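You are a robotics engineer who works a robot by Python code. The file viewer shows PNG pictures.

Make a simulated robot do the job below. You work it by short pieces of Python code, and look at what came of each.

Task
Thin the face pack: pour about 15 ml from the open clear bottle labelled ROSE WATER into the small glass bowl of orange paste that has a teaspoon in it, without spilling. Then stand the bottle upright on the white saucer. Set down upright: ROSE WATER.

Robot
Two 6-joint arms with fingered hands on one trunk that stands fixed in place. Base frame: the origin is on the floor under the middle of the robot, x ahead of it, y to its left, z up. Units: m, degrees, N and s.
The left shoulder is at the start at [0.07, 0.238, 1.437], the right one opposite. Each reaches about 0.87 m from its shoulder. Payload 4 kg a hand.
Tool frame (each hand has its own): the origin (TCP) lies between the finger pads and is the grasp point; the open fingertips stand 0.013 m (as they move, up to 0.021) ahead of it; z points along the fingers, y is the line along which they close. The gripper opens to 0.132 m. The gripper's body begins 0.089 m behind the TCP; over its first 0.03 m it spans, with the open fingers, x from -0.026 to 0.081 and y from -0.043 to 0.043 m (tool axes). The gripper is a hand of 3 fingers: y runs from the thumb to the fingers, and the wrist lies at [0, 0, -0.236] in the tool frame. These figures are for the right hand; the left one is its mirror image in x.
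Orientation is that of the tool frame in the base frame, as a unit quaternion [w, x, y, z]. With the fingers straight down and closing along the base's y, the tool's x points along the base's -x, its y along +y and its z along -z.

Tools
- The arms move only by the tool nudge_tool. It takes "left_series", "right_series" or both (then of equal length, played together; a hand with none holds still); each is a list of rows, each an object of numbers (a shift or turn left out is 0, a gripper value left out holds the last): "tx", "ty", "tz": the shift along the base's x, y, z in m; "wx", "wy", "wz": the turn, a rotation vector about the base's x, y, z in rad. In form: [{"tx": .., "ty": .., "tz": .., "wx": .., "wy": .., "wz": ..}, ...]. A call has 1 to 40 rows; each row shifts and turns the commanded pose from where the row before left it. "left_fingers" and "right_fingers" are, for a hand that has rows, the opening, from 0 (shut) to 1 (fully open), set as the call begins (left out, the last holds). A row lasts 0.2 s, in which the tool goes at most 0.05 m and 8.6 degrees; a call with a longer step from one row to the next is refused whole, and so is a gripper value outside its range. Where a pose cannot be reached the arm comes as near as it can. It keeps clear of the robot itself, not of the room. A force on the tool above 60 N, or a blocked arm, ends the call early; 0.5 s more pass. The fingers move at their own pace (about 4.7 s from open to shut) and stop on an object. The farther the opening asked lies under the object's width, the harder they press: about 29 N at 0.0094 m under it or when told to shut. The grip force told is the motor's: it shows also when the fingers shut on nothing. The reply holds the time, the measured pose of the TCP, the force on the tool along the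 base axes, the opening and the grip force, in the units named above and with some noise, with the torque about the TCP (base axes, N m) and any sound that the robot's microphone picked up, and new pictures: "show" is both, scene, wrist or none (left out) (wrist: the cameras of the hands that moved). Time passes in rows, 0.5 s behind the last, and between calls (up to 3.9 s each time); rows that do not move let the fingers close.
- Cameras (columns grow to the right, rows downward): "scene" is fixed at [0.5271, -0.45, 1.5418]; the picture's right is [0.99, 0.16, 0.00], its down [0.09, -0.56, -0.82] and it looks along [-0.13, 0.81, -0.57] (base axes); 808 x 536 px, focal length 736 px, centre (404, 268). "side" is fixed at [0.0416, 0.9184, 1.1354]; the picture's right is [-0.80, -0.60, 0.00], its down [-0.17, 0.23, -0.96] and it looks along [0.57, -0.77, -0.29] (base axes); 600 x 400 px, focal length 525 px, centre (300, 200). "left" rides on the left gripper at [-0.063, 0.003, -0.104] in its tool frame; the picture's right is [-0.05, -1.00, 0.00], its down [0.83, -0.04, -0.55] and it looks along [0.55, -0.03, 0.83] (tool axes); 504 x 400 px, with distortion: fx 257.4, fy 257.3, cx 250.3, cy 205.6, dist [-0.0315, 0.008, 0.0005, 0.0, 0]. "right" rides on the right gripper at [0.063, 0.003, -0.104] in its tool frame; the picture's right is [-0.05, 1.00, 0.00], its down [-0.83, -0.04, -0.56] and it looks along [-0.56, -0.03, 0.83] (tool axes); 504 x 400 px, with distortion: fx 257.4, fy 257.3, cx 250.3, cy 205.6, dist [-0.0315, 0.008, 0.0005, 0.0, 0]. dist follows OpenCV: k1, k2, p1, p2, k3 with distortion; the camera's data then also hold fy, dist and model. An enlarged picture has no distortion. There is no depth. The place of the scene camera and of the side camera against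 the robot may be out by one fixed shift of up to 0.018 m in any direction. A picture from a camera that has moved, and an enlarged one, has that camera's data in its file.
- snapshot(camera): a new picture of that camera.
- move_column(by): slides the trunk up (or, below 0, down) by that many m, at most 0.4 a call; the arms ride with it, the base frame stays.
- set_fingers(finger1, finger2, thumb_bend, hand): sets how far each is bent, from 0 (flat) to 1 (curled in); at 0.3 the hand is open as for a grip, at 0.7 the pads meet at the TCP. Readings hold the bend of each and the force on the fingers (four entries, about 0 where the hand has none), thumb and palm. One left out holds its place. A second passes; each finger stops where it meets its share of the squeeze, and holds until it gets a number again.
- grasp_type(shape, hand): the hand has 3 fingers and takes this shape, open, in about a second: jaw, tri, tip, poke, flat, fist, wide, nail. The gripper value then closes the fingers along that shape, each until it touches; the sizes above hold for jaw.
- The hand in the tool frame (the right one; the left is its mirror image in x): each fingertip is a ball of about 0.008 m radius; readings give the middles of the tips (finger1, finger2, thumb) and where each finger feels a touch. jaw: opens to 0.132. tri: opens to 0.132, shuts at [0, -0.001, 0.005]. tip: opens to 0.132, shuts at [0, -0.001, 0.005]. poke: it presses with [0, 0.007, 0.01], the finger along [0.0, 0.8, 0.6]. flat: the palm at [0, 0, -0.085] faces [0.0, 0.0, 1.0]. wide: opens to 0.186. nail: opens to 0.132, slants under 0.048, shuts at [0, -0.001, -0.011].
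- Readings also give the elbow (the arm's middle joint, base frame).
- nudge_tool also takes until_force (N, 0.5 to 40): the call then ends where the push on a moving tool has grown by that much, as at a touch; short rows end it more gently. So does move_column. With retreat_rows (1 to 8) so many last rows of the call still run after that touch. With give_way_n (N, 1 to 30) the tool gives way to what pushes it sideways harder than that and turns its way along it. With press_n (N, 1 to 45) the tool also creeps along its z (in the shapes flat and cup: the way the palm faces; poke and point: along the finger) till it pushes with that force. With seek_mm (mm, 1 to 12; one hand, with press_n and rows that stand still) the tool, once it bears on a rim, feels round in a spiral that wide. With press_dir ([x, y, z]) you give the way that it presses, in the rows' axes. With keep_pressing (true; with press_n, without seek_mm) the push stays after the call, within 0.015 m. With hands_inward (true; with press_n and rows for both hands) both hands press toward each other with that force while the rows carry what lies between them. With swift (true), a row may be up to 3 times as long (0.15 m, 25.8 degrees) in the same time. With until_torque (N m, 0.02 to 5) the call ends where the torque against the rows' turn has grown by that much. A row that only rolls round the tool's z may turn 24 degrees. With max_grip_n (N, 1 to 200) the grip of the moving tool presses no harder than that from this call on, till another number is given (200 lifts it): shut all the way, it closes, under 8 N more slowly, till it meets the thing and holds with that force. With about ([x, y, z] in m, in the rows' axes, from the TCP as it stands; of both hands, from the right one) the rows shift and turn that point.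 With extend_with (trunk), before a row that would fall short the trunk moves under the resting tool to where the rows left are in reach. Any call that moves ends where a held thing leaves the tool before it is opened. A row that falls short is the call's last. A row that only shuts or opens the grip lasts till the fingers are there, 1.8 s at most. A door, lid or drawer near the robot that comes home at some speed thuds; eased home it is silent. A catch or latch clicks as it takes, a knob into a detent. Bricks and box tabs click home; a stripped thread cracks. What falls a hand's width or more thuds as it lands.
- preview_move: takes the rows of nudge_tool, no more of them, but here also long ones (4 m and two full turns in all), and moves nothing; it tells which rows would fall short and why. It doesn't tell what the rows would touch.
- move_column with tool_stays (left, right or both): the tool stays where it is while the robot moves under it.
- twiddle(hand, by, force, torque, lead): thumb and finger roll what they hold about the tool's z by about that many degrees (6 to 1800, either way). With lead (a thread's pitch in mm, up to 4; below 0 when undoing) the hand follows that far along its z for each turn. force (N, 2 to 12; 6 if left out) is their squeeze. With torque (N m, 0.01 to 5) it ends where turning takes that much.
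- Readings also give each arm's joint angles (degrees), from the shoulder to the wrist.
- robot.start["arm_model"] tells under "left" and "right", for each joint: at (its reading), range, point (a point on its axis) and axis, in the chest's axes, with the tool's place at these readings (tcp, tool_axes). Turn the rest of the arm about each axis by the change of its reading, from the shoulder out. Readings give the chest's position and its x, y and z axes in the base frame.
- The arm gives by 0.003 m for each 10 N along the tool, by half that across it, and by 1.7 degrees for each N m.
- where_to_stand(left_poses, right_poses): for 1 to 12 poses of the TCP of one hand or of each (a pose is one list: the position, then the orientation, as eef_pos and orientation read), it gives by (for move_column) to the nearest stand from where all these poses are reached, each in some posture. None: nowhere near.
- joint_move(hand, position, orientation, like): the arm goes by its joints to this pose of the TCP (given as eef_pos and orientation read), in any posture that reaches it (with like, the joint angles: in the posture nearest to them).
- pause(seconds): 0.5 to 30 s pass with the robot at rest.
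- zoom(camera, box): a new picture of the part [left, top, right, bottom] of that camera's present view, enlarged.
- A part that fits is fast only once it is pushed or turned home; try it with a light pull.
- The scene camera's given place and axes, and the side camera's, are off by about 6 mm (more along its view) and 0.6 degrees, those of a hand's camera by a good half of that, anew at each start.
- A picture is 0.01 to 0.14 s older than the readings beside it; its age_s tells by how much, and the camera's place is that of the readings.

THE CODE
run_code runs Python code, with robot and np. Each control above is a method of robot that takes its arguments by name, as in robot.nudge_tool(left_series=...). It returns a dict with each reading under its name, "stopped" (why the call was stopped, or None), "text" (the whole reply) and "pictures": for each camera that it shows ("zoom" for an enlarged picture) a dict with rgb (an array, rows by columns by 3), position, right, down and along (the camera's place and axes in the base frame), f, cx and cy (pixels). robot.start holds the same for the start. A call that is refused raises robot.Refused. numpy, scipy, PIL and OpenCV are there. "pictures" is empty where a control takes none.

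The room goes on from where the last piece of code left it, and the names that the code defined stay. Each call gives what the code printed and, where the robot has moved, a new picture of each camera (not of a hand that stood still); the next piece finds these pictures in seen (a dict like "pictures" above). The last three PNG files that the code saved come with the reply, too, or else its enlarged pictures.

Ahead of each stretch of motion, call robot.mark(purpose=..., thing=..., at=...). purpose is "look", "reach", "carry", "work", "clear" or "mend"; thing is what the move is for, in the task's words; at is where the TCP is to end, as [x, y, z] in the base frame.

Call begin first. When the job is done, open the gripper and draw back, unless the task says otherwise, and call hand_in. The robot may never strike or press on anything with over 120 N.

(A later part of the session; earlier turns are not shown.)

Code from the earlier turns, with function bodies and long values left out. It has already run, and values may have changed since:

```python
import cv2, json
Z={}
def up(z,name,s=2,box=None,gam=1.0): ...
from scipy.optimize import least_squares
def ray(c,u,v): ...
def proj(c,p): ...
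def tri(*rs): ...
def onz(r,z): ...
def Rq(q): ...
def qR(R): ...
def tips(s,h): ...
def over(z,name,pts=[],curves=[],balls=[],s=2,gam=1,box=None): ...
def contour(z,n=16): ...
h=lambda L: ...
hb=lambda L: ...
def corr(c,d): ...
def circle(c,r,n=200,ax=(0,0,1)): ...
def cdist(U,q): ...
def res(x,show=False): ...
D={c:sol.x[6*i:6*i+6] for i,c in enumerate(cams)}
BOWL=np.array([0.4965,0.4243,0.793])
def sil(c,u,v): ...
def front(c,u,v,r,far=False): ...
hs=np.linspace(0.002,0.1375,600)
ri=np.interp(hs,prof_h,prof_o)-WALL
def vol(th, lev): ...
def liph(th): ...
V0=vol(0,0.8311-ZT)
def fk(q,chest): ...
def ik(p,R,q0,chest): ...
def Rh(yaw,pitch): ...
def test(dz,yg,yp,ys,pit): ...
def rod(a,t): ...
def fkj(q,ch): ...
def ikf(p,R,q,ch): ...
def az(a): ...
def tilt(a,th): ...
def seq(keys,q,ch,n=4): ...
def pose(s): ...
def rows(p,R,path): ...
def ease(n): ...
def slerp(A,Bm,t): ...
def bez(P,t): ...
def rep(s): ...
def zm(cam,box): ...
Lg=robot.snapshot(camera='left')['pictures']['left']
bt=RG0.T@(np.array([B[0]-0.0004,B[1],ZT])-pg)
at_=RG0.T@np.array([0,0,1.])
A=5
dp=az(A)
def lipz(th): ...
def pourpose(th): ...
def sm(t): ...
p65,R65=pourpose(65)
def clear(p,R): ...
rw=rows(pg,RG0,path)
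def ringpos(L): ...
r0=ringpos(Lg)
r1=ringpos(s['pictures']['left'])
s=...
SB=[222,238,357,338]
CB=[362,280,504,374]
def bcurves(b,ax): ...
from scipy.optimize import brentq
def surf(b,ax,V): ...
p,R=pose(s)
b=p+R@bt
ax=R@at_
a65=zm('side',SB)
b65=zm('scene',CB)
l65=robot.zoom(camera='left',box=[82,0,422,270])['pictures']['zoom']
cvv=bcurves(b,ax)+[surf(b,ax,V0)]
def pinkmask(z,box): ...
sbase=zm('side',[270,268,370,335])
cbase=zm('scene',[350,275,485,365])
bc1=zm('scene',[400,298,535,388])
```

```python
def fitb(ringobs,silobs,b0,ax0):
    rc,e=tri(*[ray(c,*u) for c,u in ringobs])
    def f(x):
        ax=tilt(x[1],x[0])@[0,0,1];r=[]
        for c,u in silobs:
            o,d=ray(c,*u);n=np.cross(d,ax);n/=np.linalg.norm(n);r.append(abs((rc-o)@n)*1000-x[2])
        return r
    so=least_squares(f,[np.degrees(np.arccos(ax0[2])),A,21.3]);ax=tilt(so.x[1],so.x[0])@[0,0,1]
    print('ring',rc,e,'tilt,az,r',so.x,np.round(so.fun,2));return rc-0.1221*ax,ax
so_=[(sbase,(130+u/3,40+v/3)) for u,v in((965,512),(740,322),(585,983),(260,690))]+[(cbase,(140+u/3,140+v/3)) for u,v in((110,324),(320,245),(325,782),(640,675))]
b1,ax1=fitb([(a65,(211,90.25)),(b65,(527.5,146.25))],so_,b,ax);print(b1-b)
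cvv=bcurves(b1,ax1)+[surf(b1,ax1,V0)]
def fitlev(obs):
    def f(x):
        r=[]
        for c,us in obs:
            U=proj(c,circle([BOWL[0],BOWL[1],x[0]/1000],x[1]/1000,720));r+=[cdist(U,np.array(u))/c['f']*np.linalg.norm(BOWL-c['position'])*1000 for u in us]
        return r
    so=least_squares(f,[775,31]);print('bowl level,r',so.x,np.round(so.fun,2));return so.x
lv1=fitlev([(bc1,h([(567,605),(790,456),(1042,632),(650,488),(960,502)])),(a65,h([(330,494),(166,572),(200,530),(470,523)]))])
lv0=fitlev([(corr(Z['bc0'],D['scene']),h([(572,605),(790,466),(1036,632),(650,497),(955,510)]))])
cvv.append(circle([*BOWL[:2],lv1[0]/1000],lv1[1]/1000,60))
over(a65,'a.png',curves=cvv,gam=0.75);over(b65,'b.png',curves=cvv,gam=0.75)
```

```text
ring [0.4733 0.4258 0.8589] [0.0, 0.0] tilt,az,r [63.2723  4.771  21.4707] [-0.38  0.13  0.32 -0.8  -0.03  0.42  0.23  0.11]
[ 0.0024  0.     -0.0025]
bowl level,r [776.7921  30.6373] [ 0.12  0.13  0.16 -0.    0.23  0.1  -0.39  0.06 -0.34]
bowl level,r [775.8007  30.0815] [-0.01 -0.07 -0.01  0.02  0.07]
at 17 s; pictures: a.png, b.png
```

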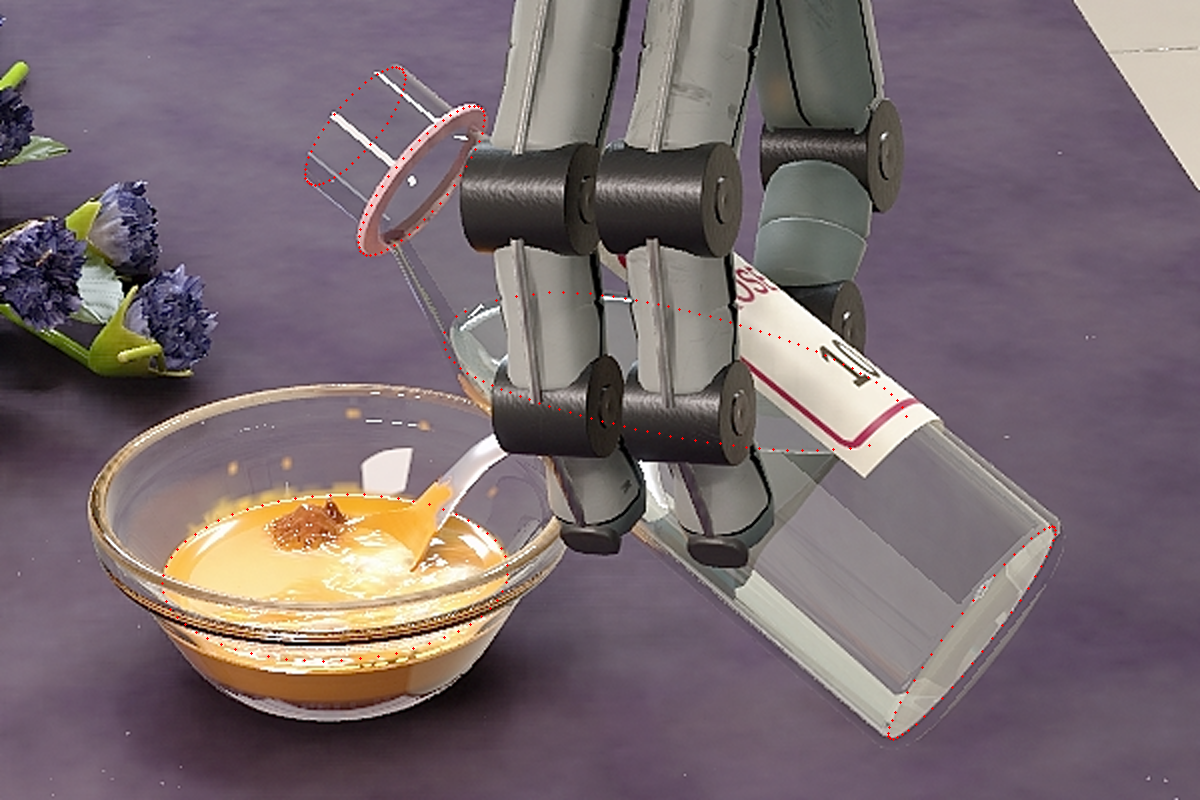

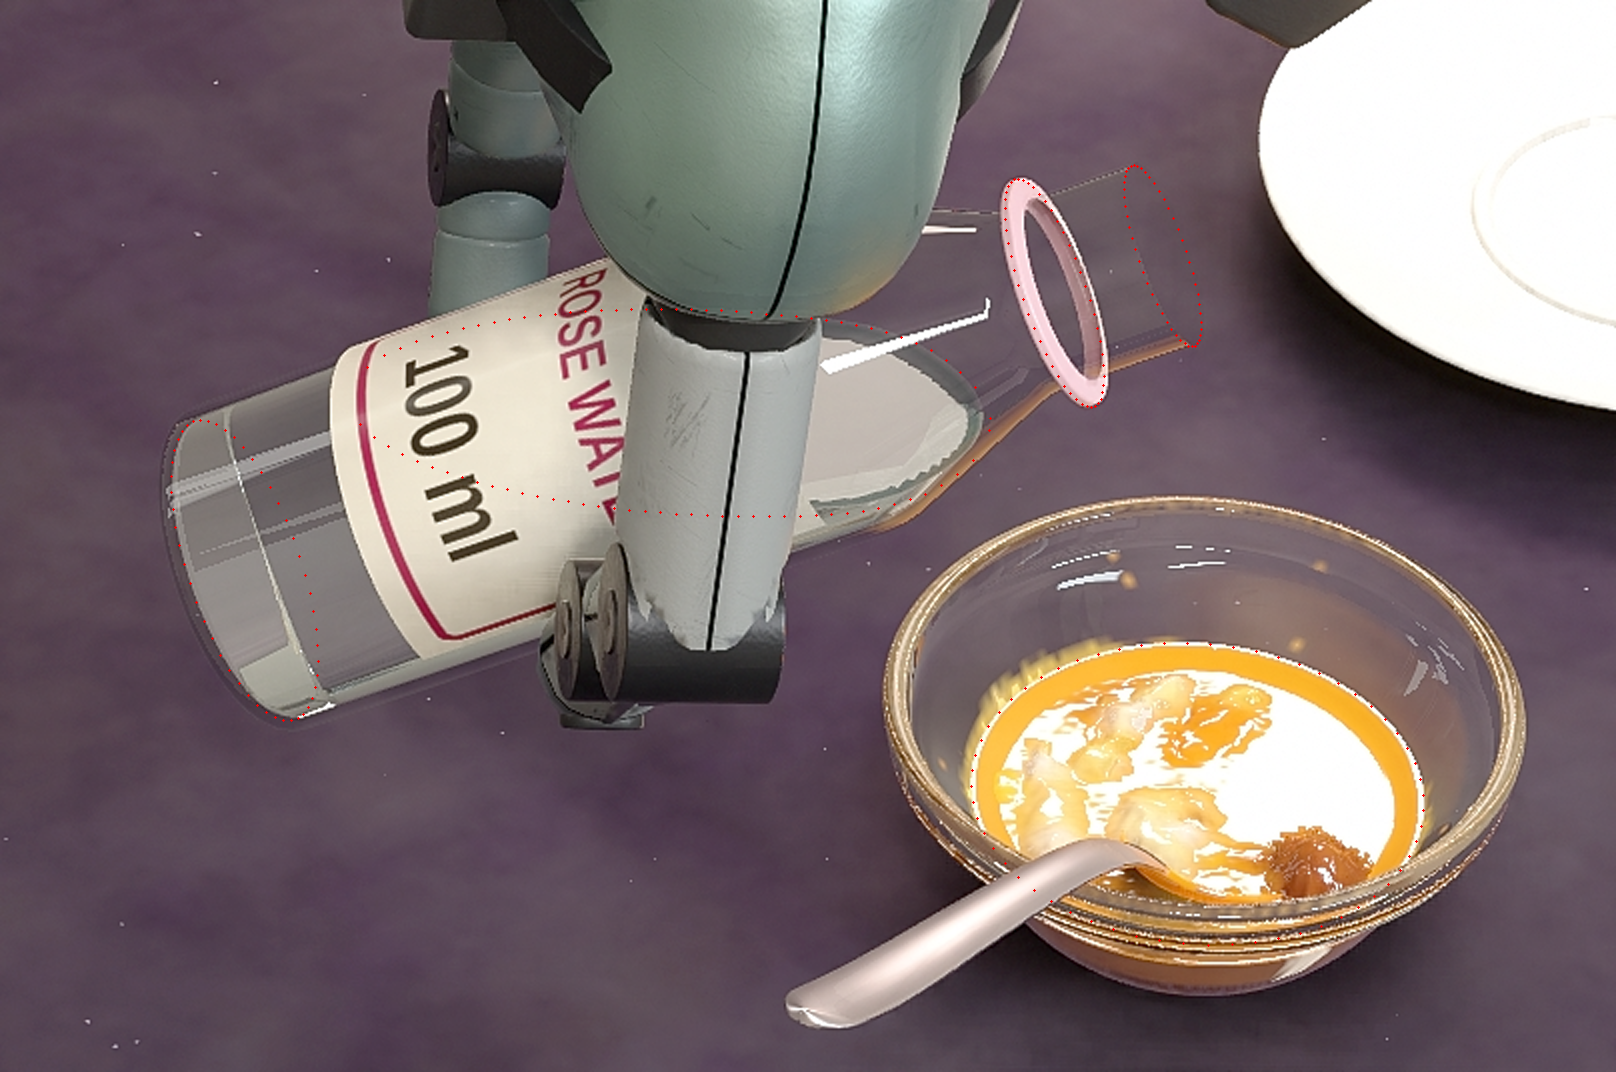

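```python
p,R=pose(s);bt1=R.T@(b1-p);at1=R.T@ax1
TH=65.
def tiltto(th,n):
    global TH,s
    t=np.linspace(0,1,n+1)[1:];t=1-(1-t)**2
    s=robot.nudge_tool(left_series=rows(*pourpose(TH),[pourpose(TH+(th-TH)*u) for u in t]));TH=th;rep(s)
    print('true tilt est',np.degrees(np.arccos((pose(s)[1]@at1)[2])))
def look(V=None):
    global a_,b_,l_
    a_=zm('side',[215,250,355,343]);b_=zm('scene',CB);l_=robot.zoom(camera='left',box=[82,0,422,270])['pictures']['zoom']
    p,R=pose(s);b=p+R@bt1;ax=R@at1
    cvv=bcurves(b,ax)+([surf(b,ax,V)] if V else [])
    over(a_,'a.png',curves=cvv,gam=0.85);over(b_,'b.png',curves=cvv,gam=0.85);up(l_,'c.png')
robot.mark(purpose='work',thing='pour ROSE WATER into the bowl of orange paste',at=list(map(float,pourpose(83)[0])))
tiltto(81,14);look(V0)
```

```text
20.4 None [0.4072 0.4219 0.8213] F [0.1, -0.2, -1.8] M [0.0, -0.03, -0.02] gap 0.0377 15.1 [6.0, 7.3, 0.0, 0.1, 14.1, 0.0] [20.3, 14.7, 0.0, 62.1, -4.4, -108.2, 93.7] [0.0046, 0.0003, 1.3719]
true tilt est 79.25561064292307
at 21 s; pictures: scene, left, side, a.png, b.png, c.png
```

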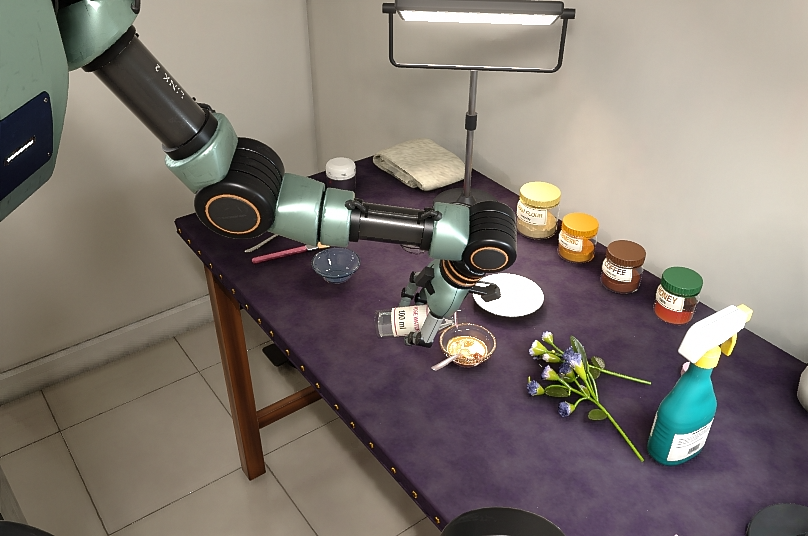

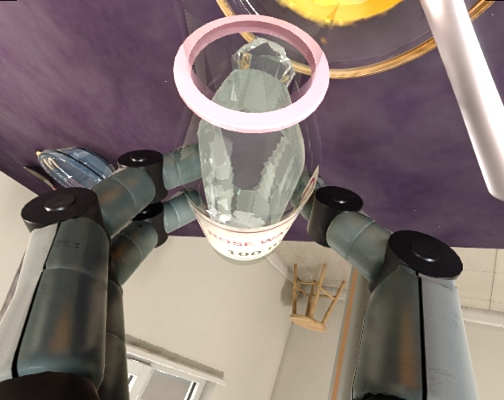

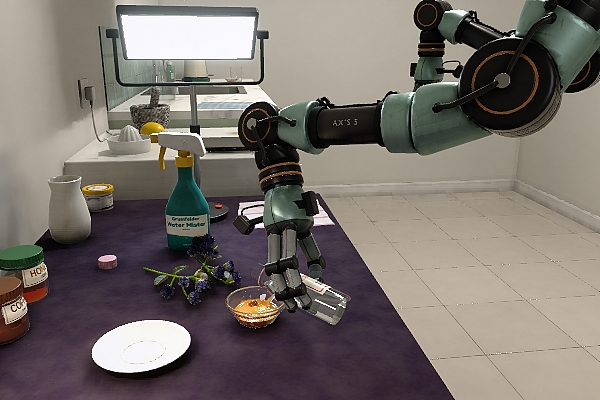

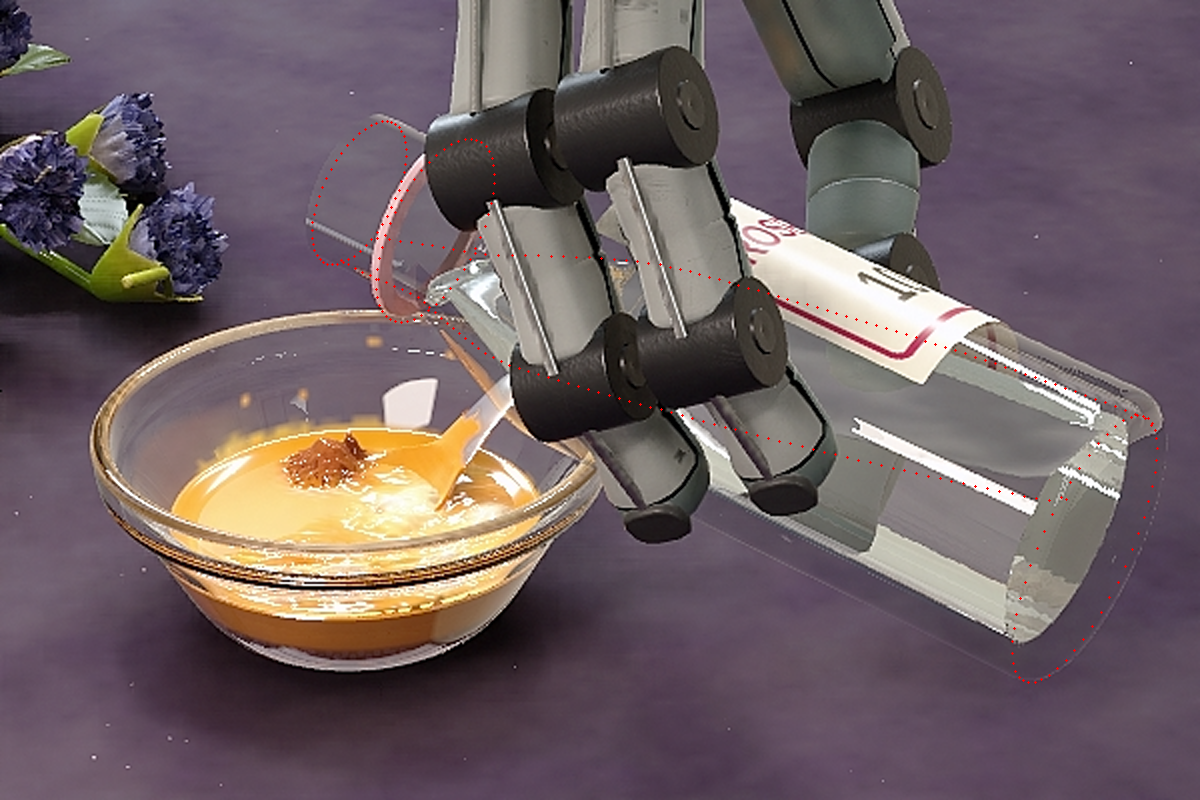

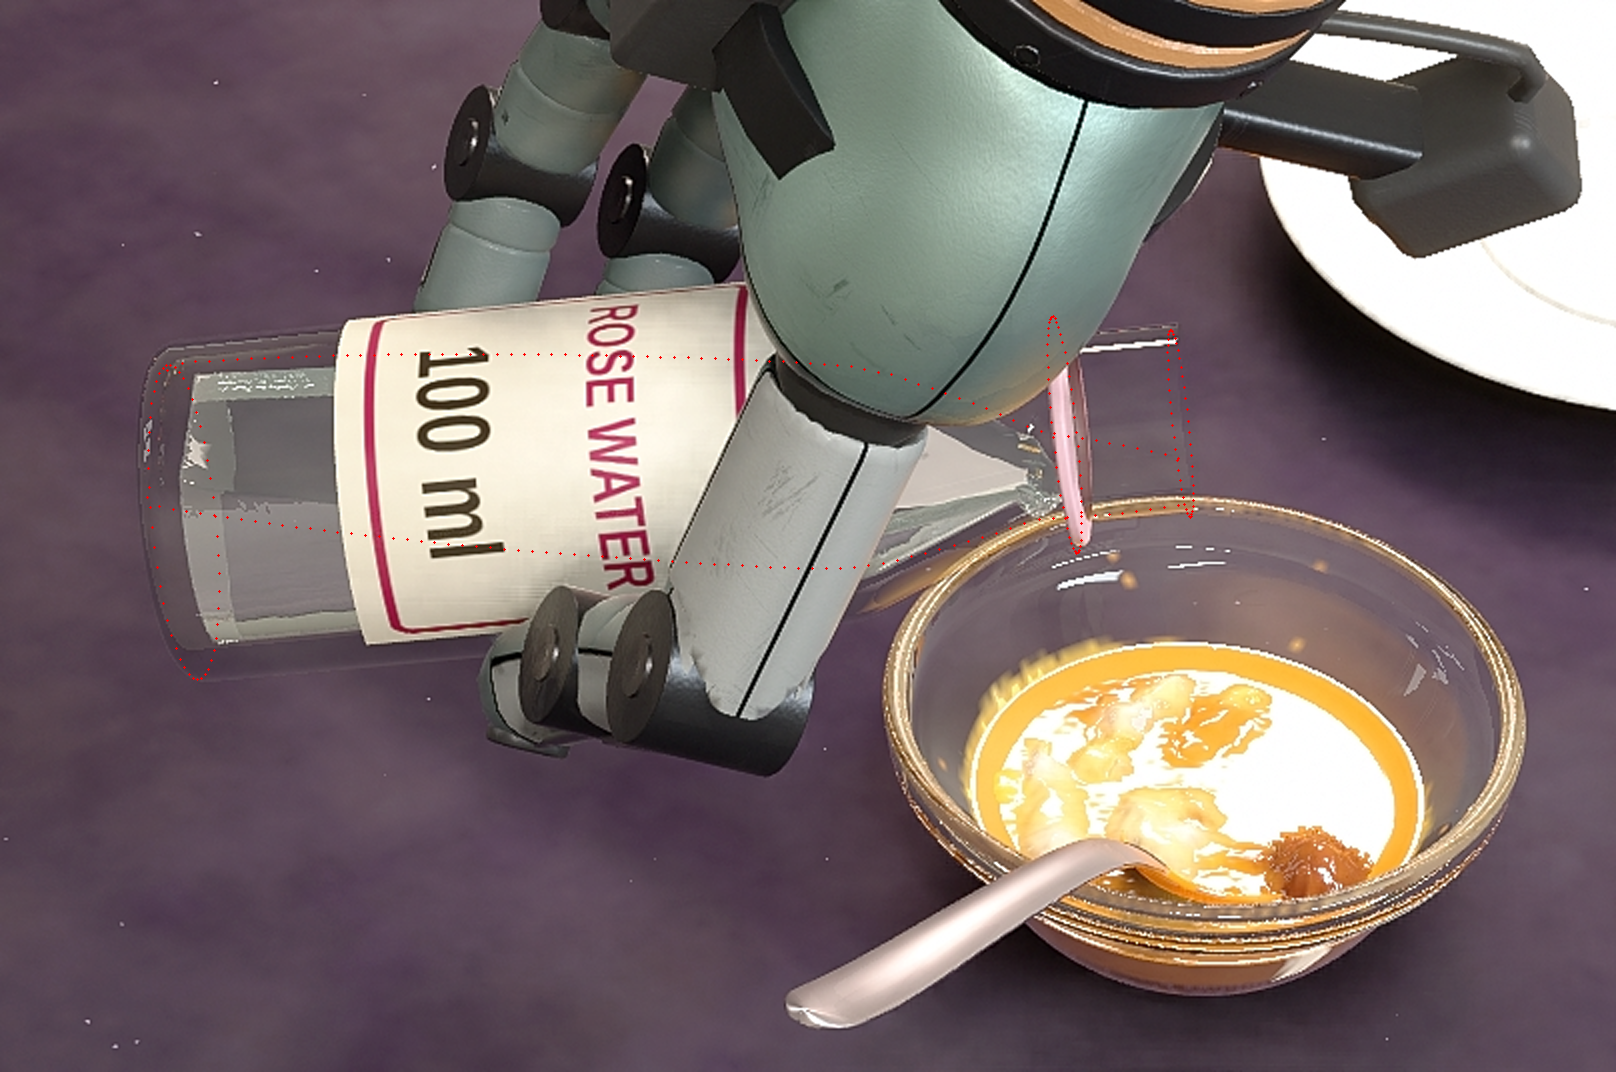

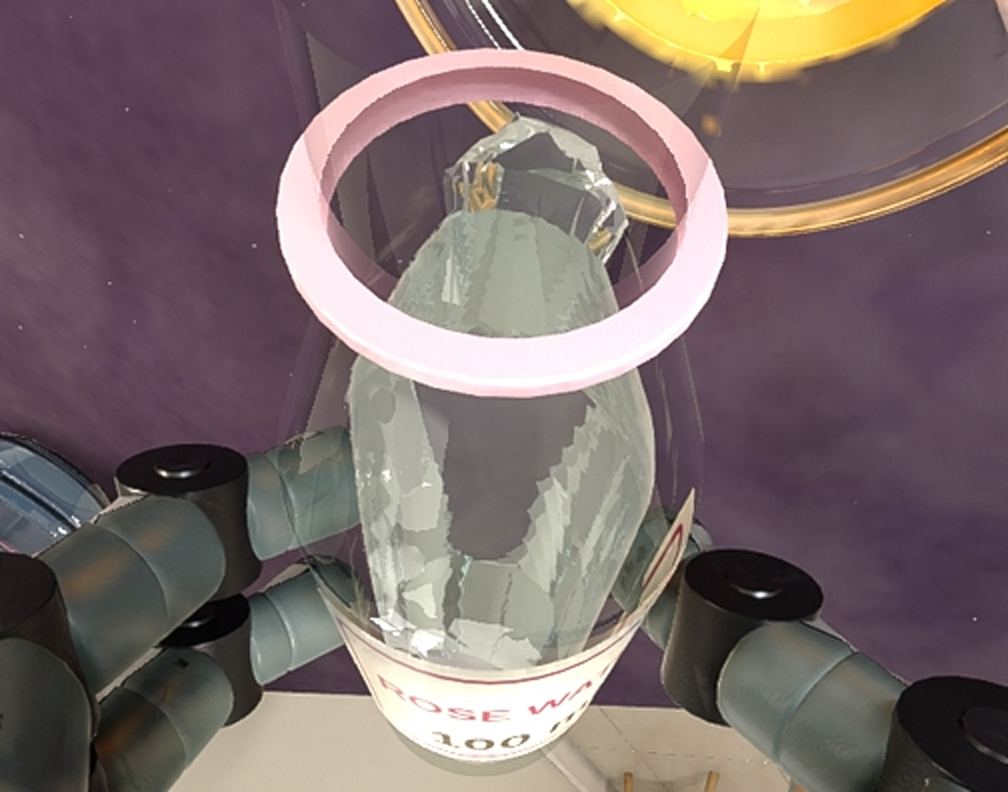

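```python
def bowlshot(): return zm('scene',[400,298,535,388])
ref=bowlshot()
def change(z):
    a=cv2.GaussianBlur(z['rgb'],(5,5),0).astype(int);b=cv2.GaussianBlur(ref['rgb'],(5,5),0).astype(int)
    return int((np.abs(a-b).max(2)[175:330,300:530]>45).sum())
for th in(81.8,82.5,83.2):
    tiltto(th,5);z=bowlshot();c=change(z);print('change',c,[l for l in s['text'].split('\n') if 'sound' in l or 'hear' in l])
    if c>150: break
look();up(z,'c.png',2,box=[200,40,620,440])
```

```text
21.9 None [0.4071 0.4219 0.8216] F [0.1, 0.1, -1.7] M [0.0, -0.01, 0.01] gap 0.0377 14.8 [5.9, 7.3, 0.0, 0.0, 14.1, 0.1] [20.7, 14.7, 0.0, 61.3, -4.6, -108.4, 93.5] [0.0046, 0.0003, 1.3719]
true tilt est 79.9606808373236
change 4 []
23.5 None [0.4092 0.422  0.8227] F [0.4, 0.1, -2.5] M [0.03, 0.0, 0.0] gap 0.0377 14.5 [6.0, 7.3, 0.0, 0.1, 14.1, 0.0] [21.8, 14.5, 0.0, 59.7, -4.9, -108.8, 93.0] [0.0037, 0.0004, 1.373]
true tilt est 80.90535511975547
change 401 []
at 25 s; pictures: scene, side, a.png, b.png, c.png
```

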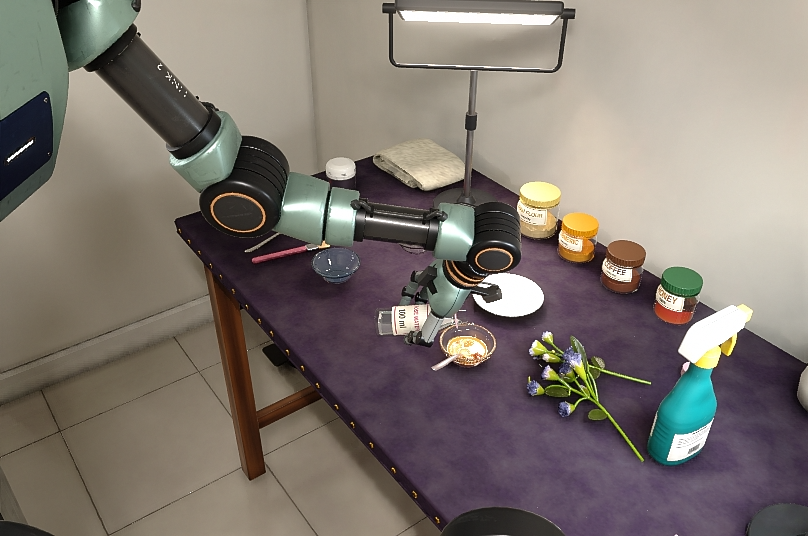

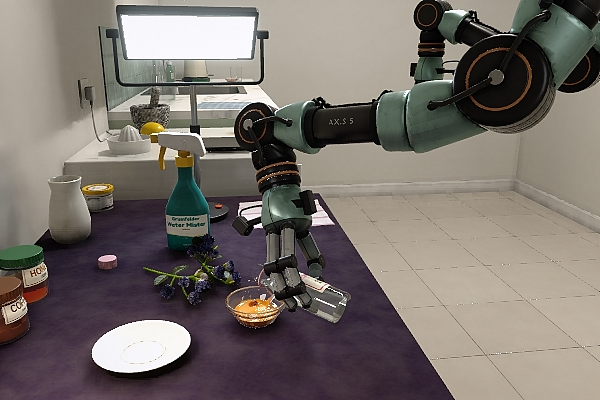

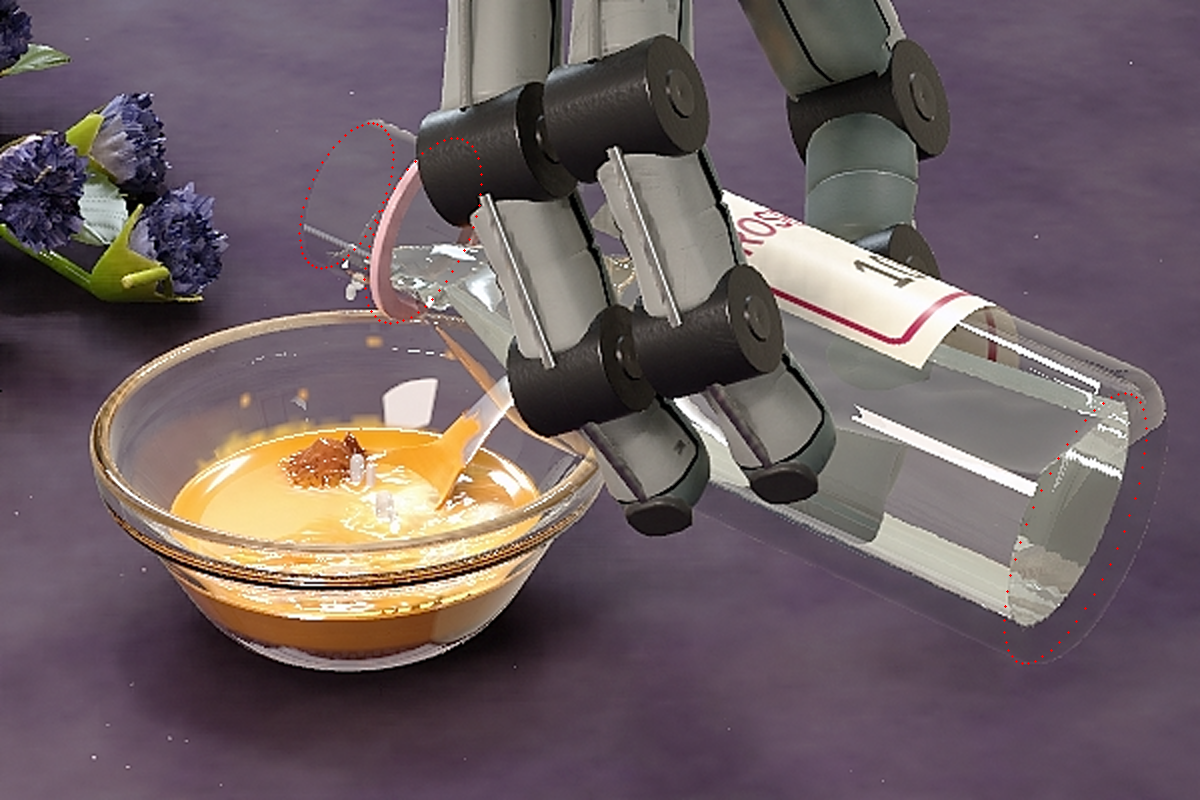

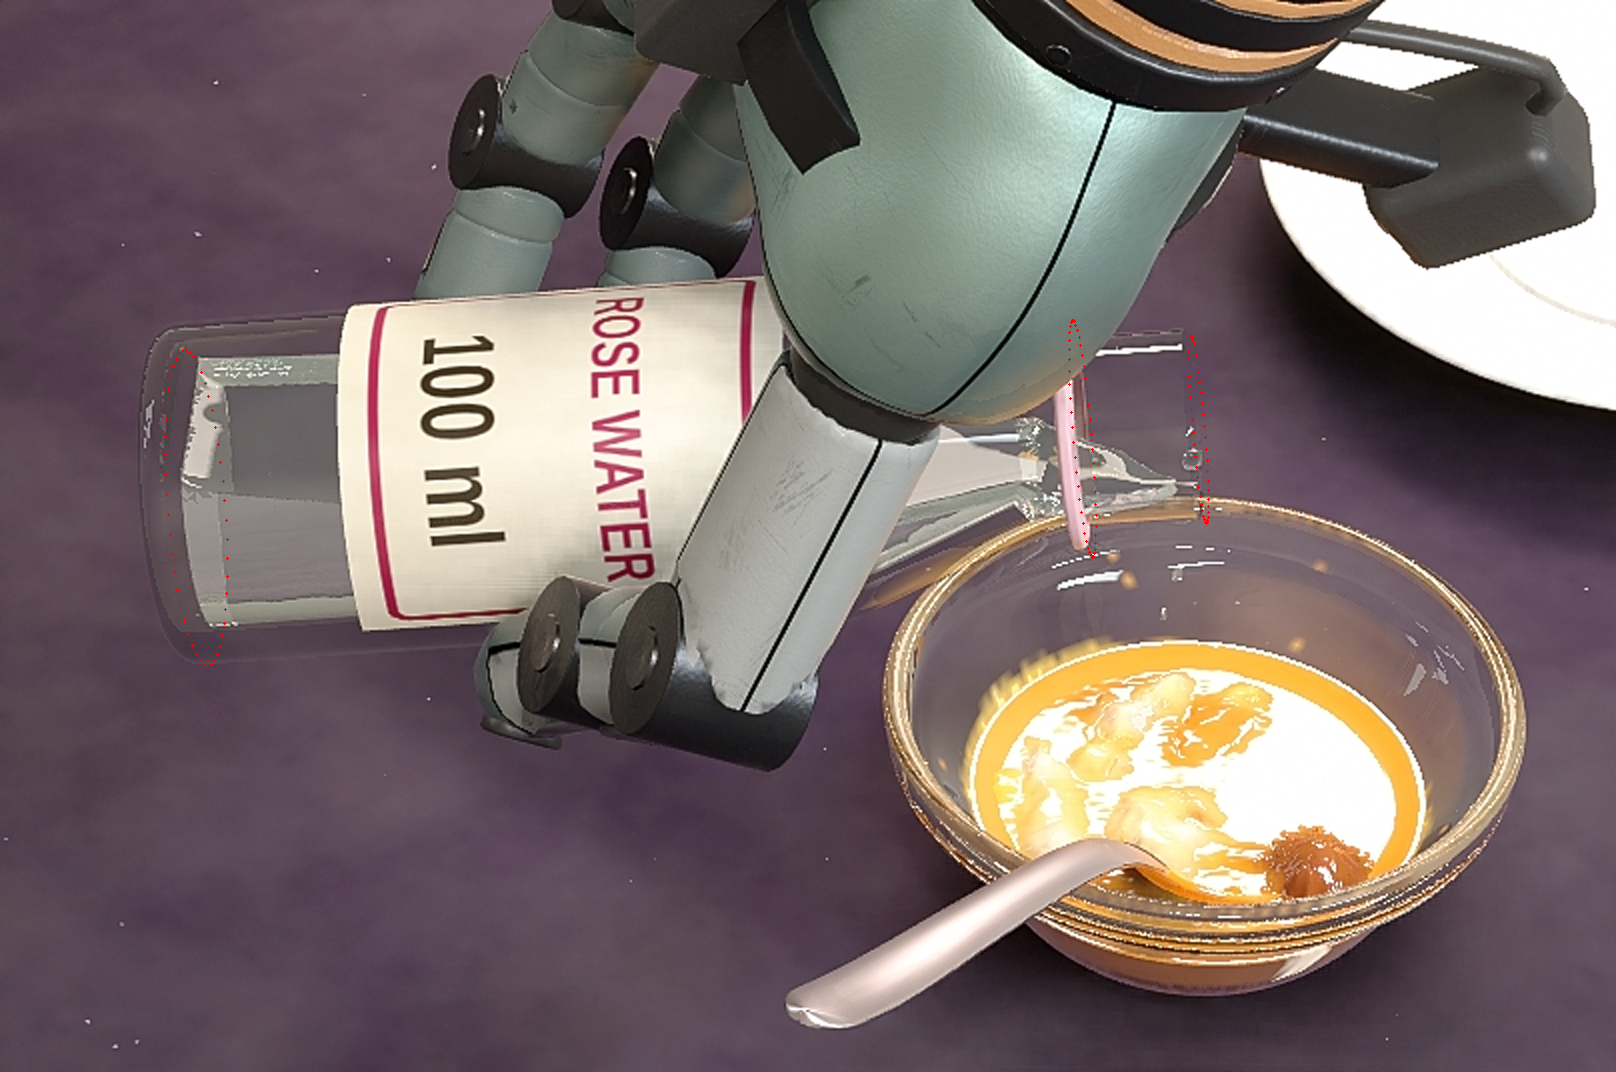

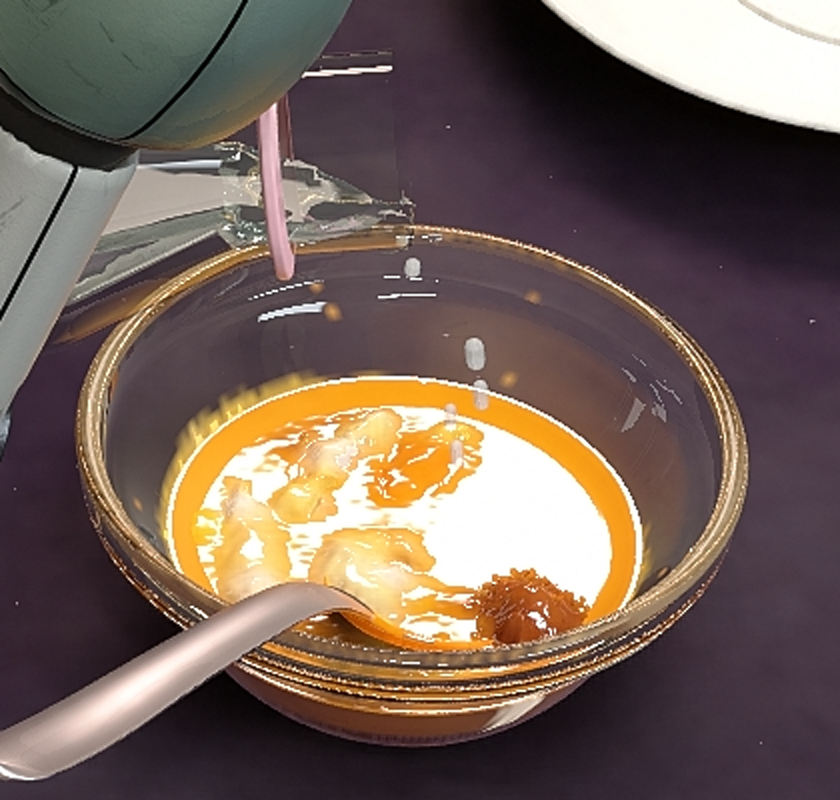

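```python
def edge(z,angs=np.radians(np.arange(20,125,3))):
    ds=np.arange(-2,9,0.05);g=z['rgb'].astype(np.float32)[...,0];out=[]
    for an in angs:
        rr=(30.64+0.55*ds)/1000
        U=proj(z,np.c_[BOWL[0]+rr*np.cos(an),BOWL[1]+rr*np.sin(an),(776.8+ds)/1000])-0.5
        v=cv2.remap(g,U[None,:,0].astype(np.float32),U[None,:,1].astype(np.float32),cv2.INTER_LINEAR)[0]
        k=np.where(v<222)[0];out.append(ds[k[0]] if len(k) else 9)
    return np.array(out)
e0=edge(ref);print(np.round(e0,2))
def ml(z):
    d=np.median(edge(z)-e0);r=30.3
    return round(float(d),2),round(float(np.pi*d*(r*r+r*(r+.55*d)+(r+.55*d)**2)/3/1000),1)
print(ml(z),ml(b_))
z=bowlshot();print(ml(z));up(z,'c.png',2,box=[200,40,620,440])
```

```text
[-0.9   0.05  0.15  0.15  0.2   0.1  -0.65 -0.6  -0.45 -0.5   0.1   0.1   0.    0.   -0.45  0.05  0.    0.   -0.5  -0.05 -0.45 -0.5   0.05  0.05 -0.05  0.1
  0.05  0.1   0.05 -0.55 -0.1  -0.45  0.    0.   -0.5 ]
(0.05, 0.1) (0.25, 0.7)
(0.7, 2.0)
at 27 s; pictures: c.png
```

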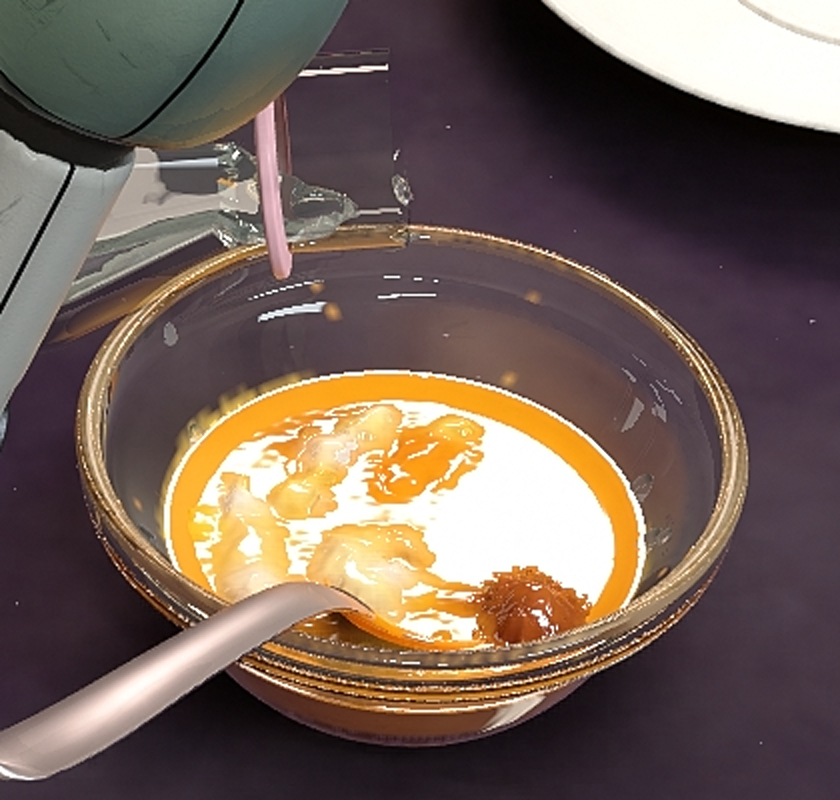

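```python
def ml(z):
    d=np.percentile(edge(z),65)-0.05;r=30.3
    return round(float(d),2),round(float(np.pi*d*(r*r+r*(r+.55*d)+(r+.55*d)**2)/3/1000),1)
print(ml(ref),ml(z))
log=[];done=False
tiltto(84.1,6)
for i in range(6):
    z=bowlshot();v=ml(z);log.append(z);print(s['time_s'],v)
    if v[1]>=13.8: done=True;break
    if i>=1 and v[1]-ml(log[-2])[1]<0.6: break
    s=robot.pause(seconds=0.5)
if done: tiltto(72,7)
up(log[0],'a.png',2,box=[200,40,620,440]);up(log[-1],'b.png',2,box=[200,40,620,440])
```

```text
(0.0, 0.0) (0.7, 2.0)
27.8 None [0.4089 0.4221 0.8251] F [-0.1, 1.1, -1.5] M [0.03, 0.02, -0.03] gap 0.0377 15.7 [6.0, 7.2, 0.1, 0.0, 14.1, 0.1] [22.9, 14.3, 0.0, 57.8, -5.6, -109.4, 92.5] [0.0035, 0.0005, 1.373]
true tilt est 82.21588316931184
27.8 (1.2, 3.5)
28.7 (1.8, 5.4)
29.6 (2.36, 7.1)
30.6 (2.41, 7.3)
at 31 s; pictures: scene, side, a.png, b.png
```

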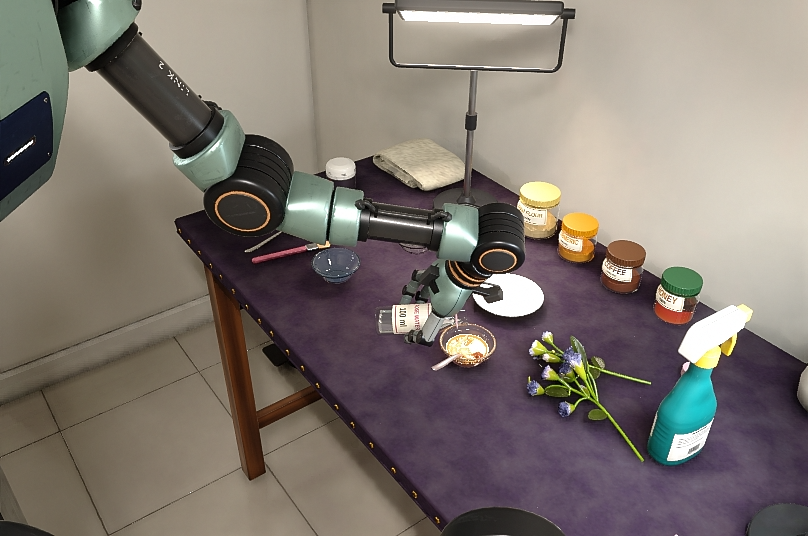

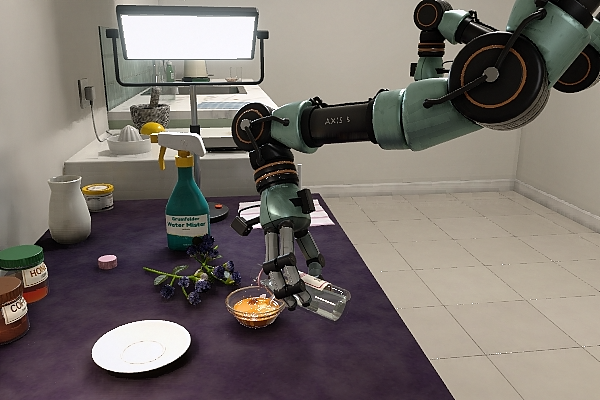

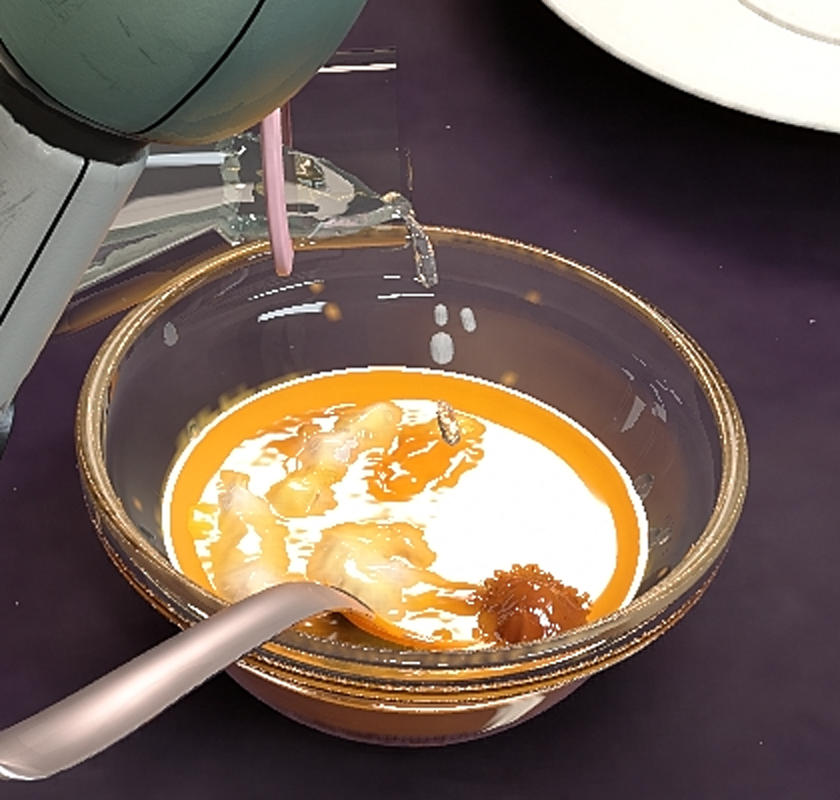

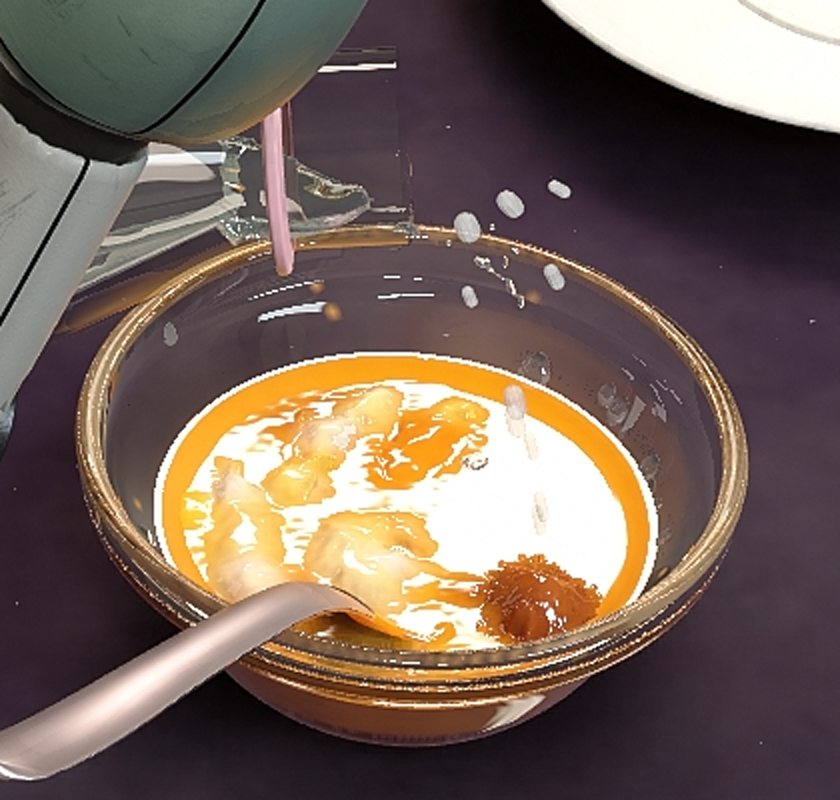

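```python
z=bowlshot();print(ml(z));up(z,'a.png',2,gam=0.8)
for th,off in((85.3,np.array([0,0,0])),(85.3,-0.006*dp+[0,-0.002,-0.007])):
    p_,R_=pourpose(th);o=(bt,at_);bt,at_=bt1,at1;print(clear(p_+off,R_));bt,at_=o
```

```text
(3.85, 11.9)
[0.0397 0.0156 0.031  0.034  0.0428]
[0.0327 0.011  0.0287 0.0311 0.0462]
at 35 s; pictures: a.png
```

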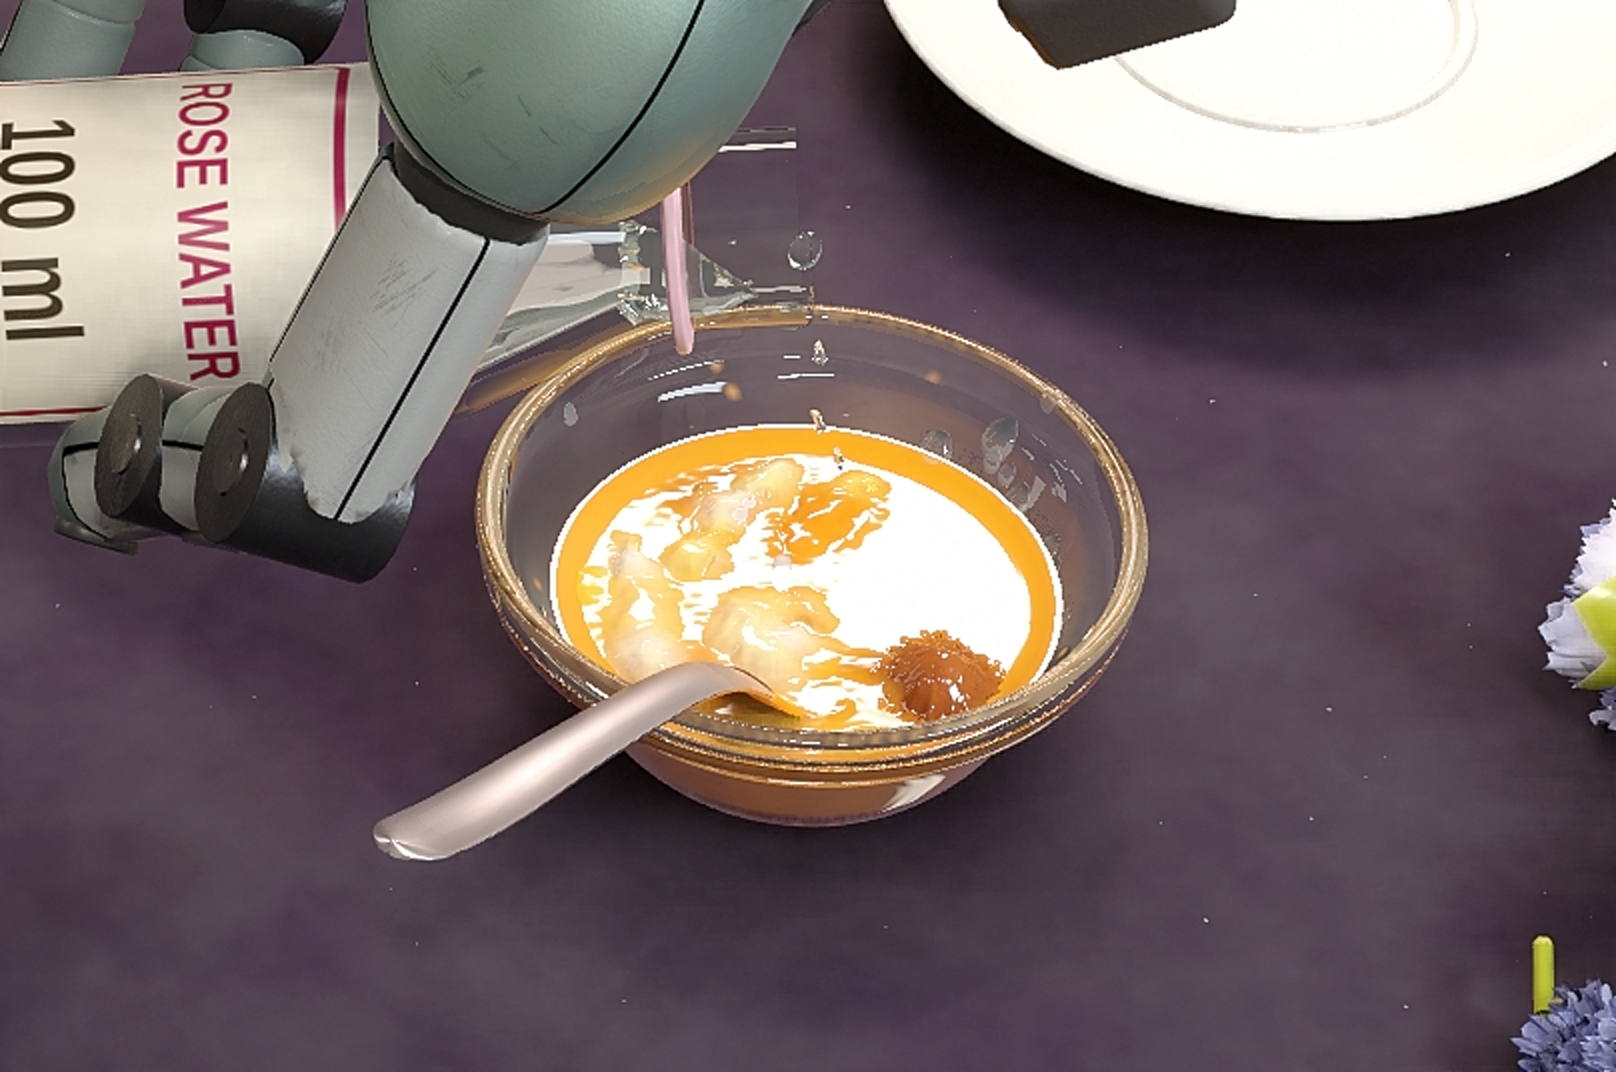

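```python
vs=[]
for i in range(12):
    z=bowlshot();v=ml(z);vs.append(v[1]);print(s['time_s'],v)
    if v[1]>=14.6: break
    if len(vs)>=3 and vs[-1]-vs[-3]<0.5 and TH<85: tiltto(TH+0.35,2);vs=[]
    else: s=robot.pause(seconds=0.5)
s=robot.nudge_tool(left_series=rows(*pourpose(TH),[pourpose(TH+(55-TH)*u) for u in ease(12)]));TH=55;rep(s)
z=bowlshot();print(ml(z))
a_=zm('side',[215,232,365,338]);b_=zm('scene',[355,270,510,374])
up(z,'a.png',2,gam=0.8);up(a_,'b.png',2,gam=0.8);up(b_,'c.png',2,gam=0.8)
```

```text
30.6 (3.85, 11.9)
36.3 (3.85, 11.9)
36.8 (3.85, 11.9)
37.4 None [0.4081 0.4237 0.8262] F [0.3, -0.3, -1.9] M [0.02, -0.01, 0.03] gap 0.0381 15.3 [6.9, 6.9, 0.1, 0.1, 14.5, 0.0] [23.4, 14.4, 0.0, 57.2, -5.7, -109.8, 92.2] [0.0035, 0.0005, 1.373]
true tilt est 82.74065515293994
37.4 (3.85, 11.9)
38.3 (3.85, 11.9)
38.8 (3.85, 11.9)
39.2 None [0.408  0.4234 0.8269] F [-0.1, -0.5, -1.0] M [-0.01, 0.0, 0.01] gap 0.0381 15.3 [6.8, 7.0, 0.1, 0.1, 14.5, 0.0] [23.4, 14.3, 0.0, 57.3, -5.8, -109.8, 92.2] [0.0035, 0.0005, 1.373]
true tilt est 82.74065515293994
39.2 (3.86, 11.9)
40.1 (3.95, 12.2)
40.7 (3.91, 12.1)
41.4 None [0.4081 0.4231 0.8273] F [-0.3, 0.0, -1.5] M [0.01, -0.01, -0.01] gap 0.0381 15.6 [6.8, 7.0, 0.0, 0.0, 14.5, 0.0] [23.9, 14.2, 0.0, 56.4, -5.9, -110.0, 92.0] [0.0037, 0.0005, 1.373]
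true tilt est 83.42060468617535
41.4 (3.95, 12.2)
42.3 (4.1, 12.7)
43.2 (4.1, 12.7)
46.5 None [0.4179 0.4223 0.8332] F [-0.3, 0.0, -1.5] M [-0.02, -0.02, -0.01] gap 0.0381 14.8 [6.7, 6.8, 0.0, 0.1, 14.3, 0.0] [1.6, 20.0, 0.0, 91.7, 3.3, -95.4, 105.5] [0.0034, 0.0005, 1.3723]
(4.15, 12.9)
at 47 s; pictures: scene, left, side, a.png, b.png, c.png
```

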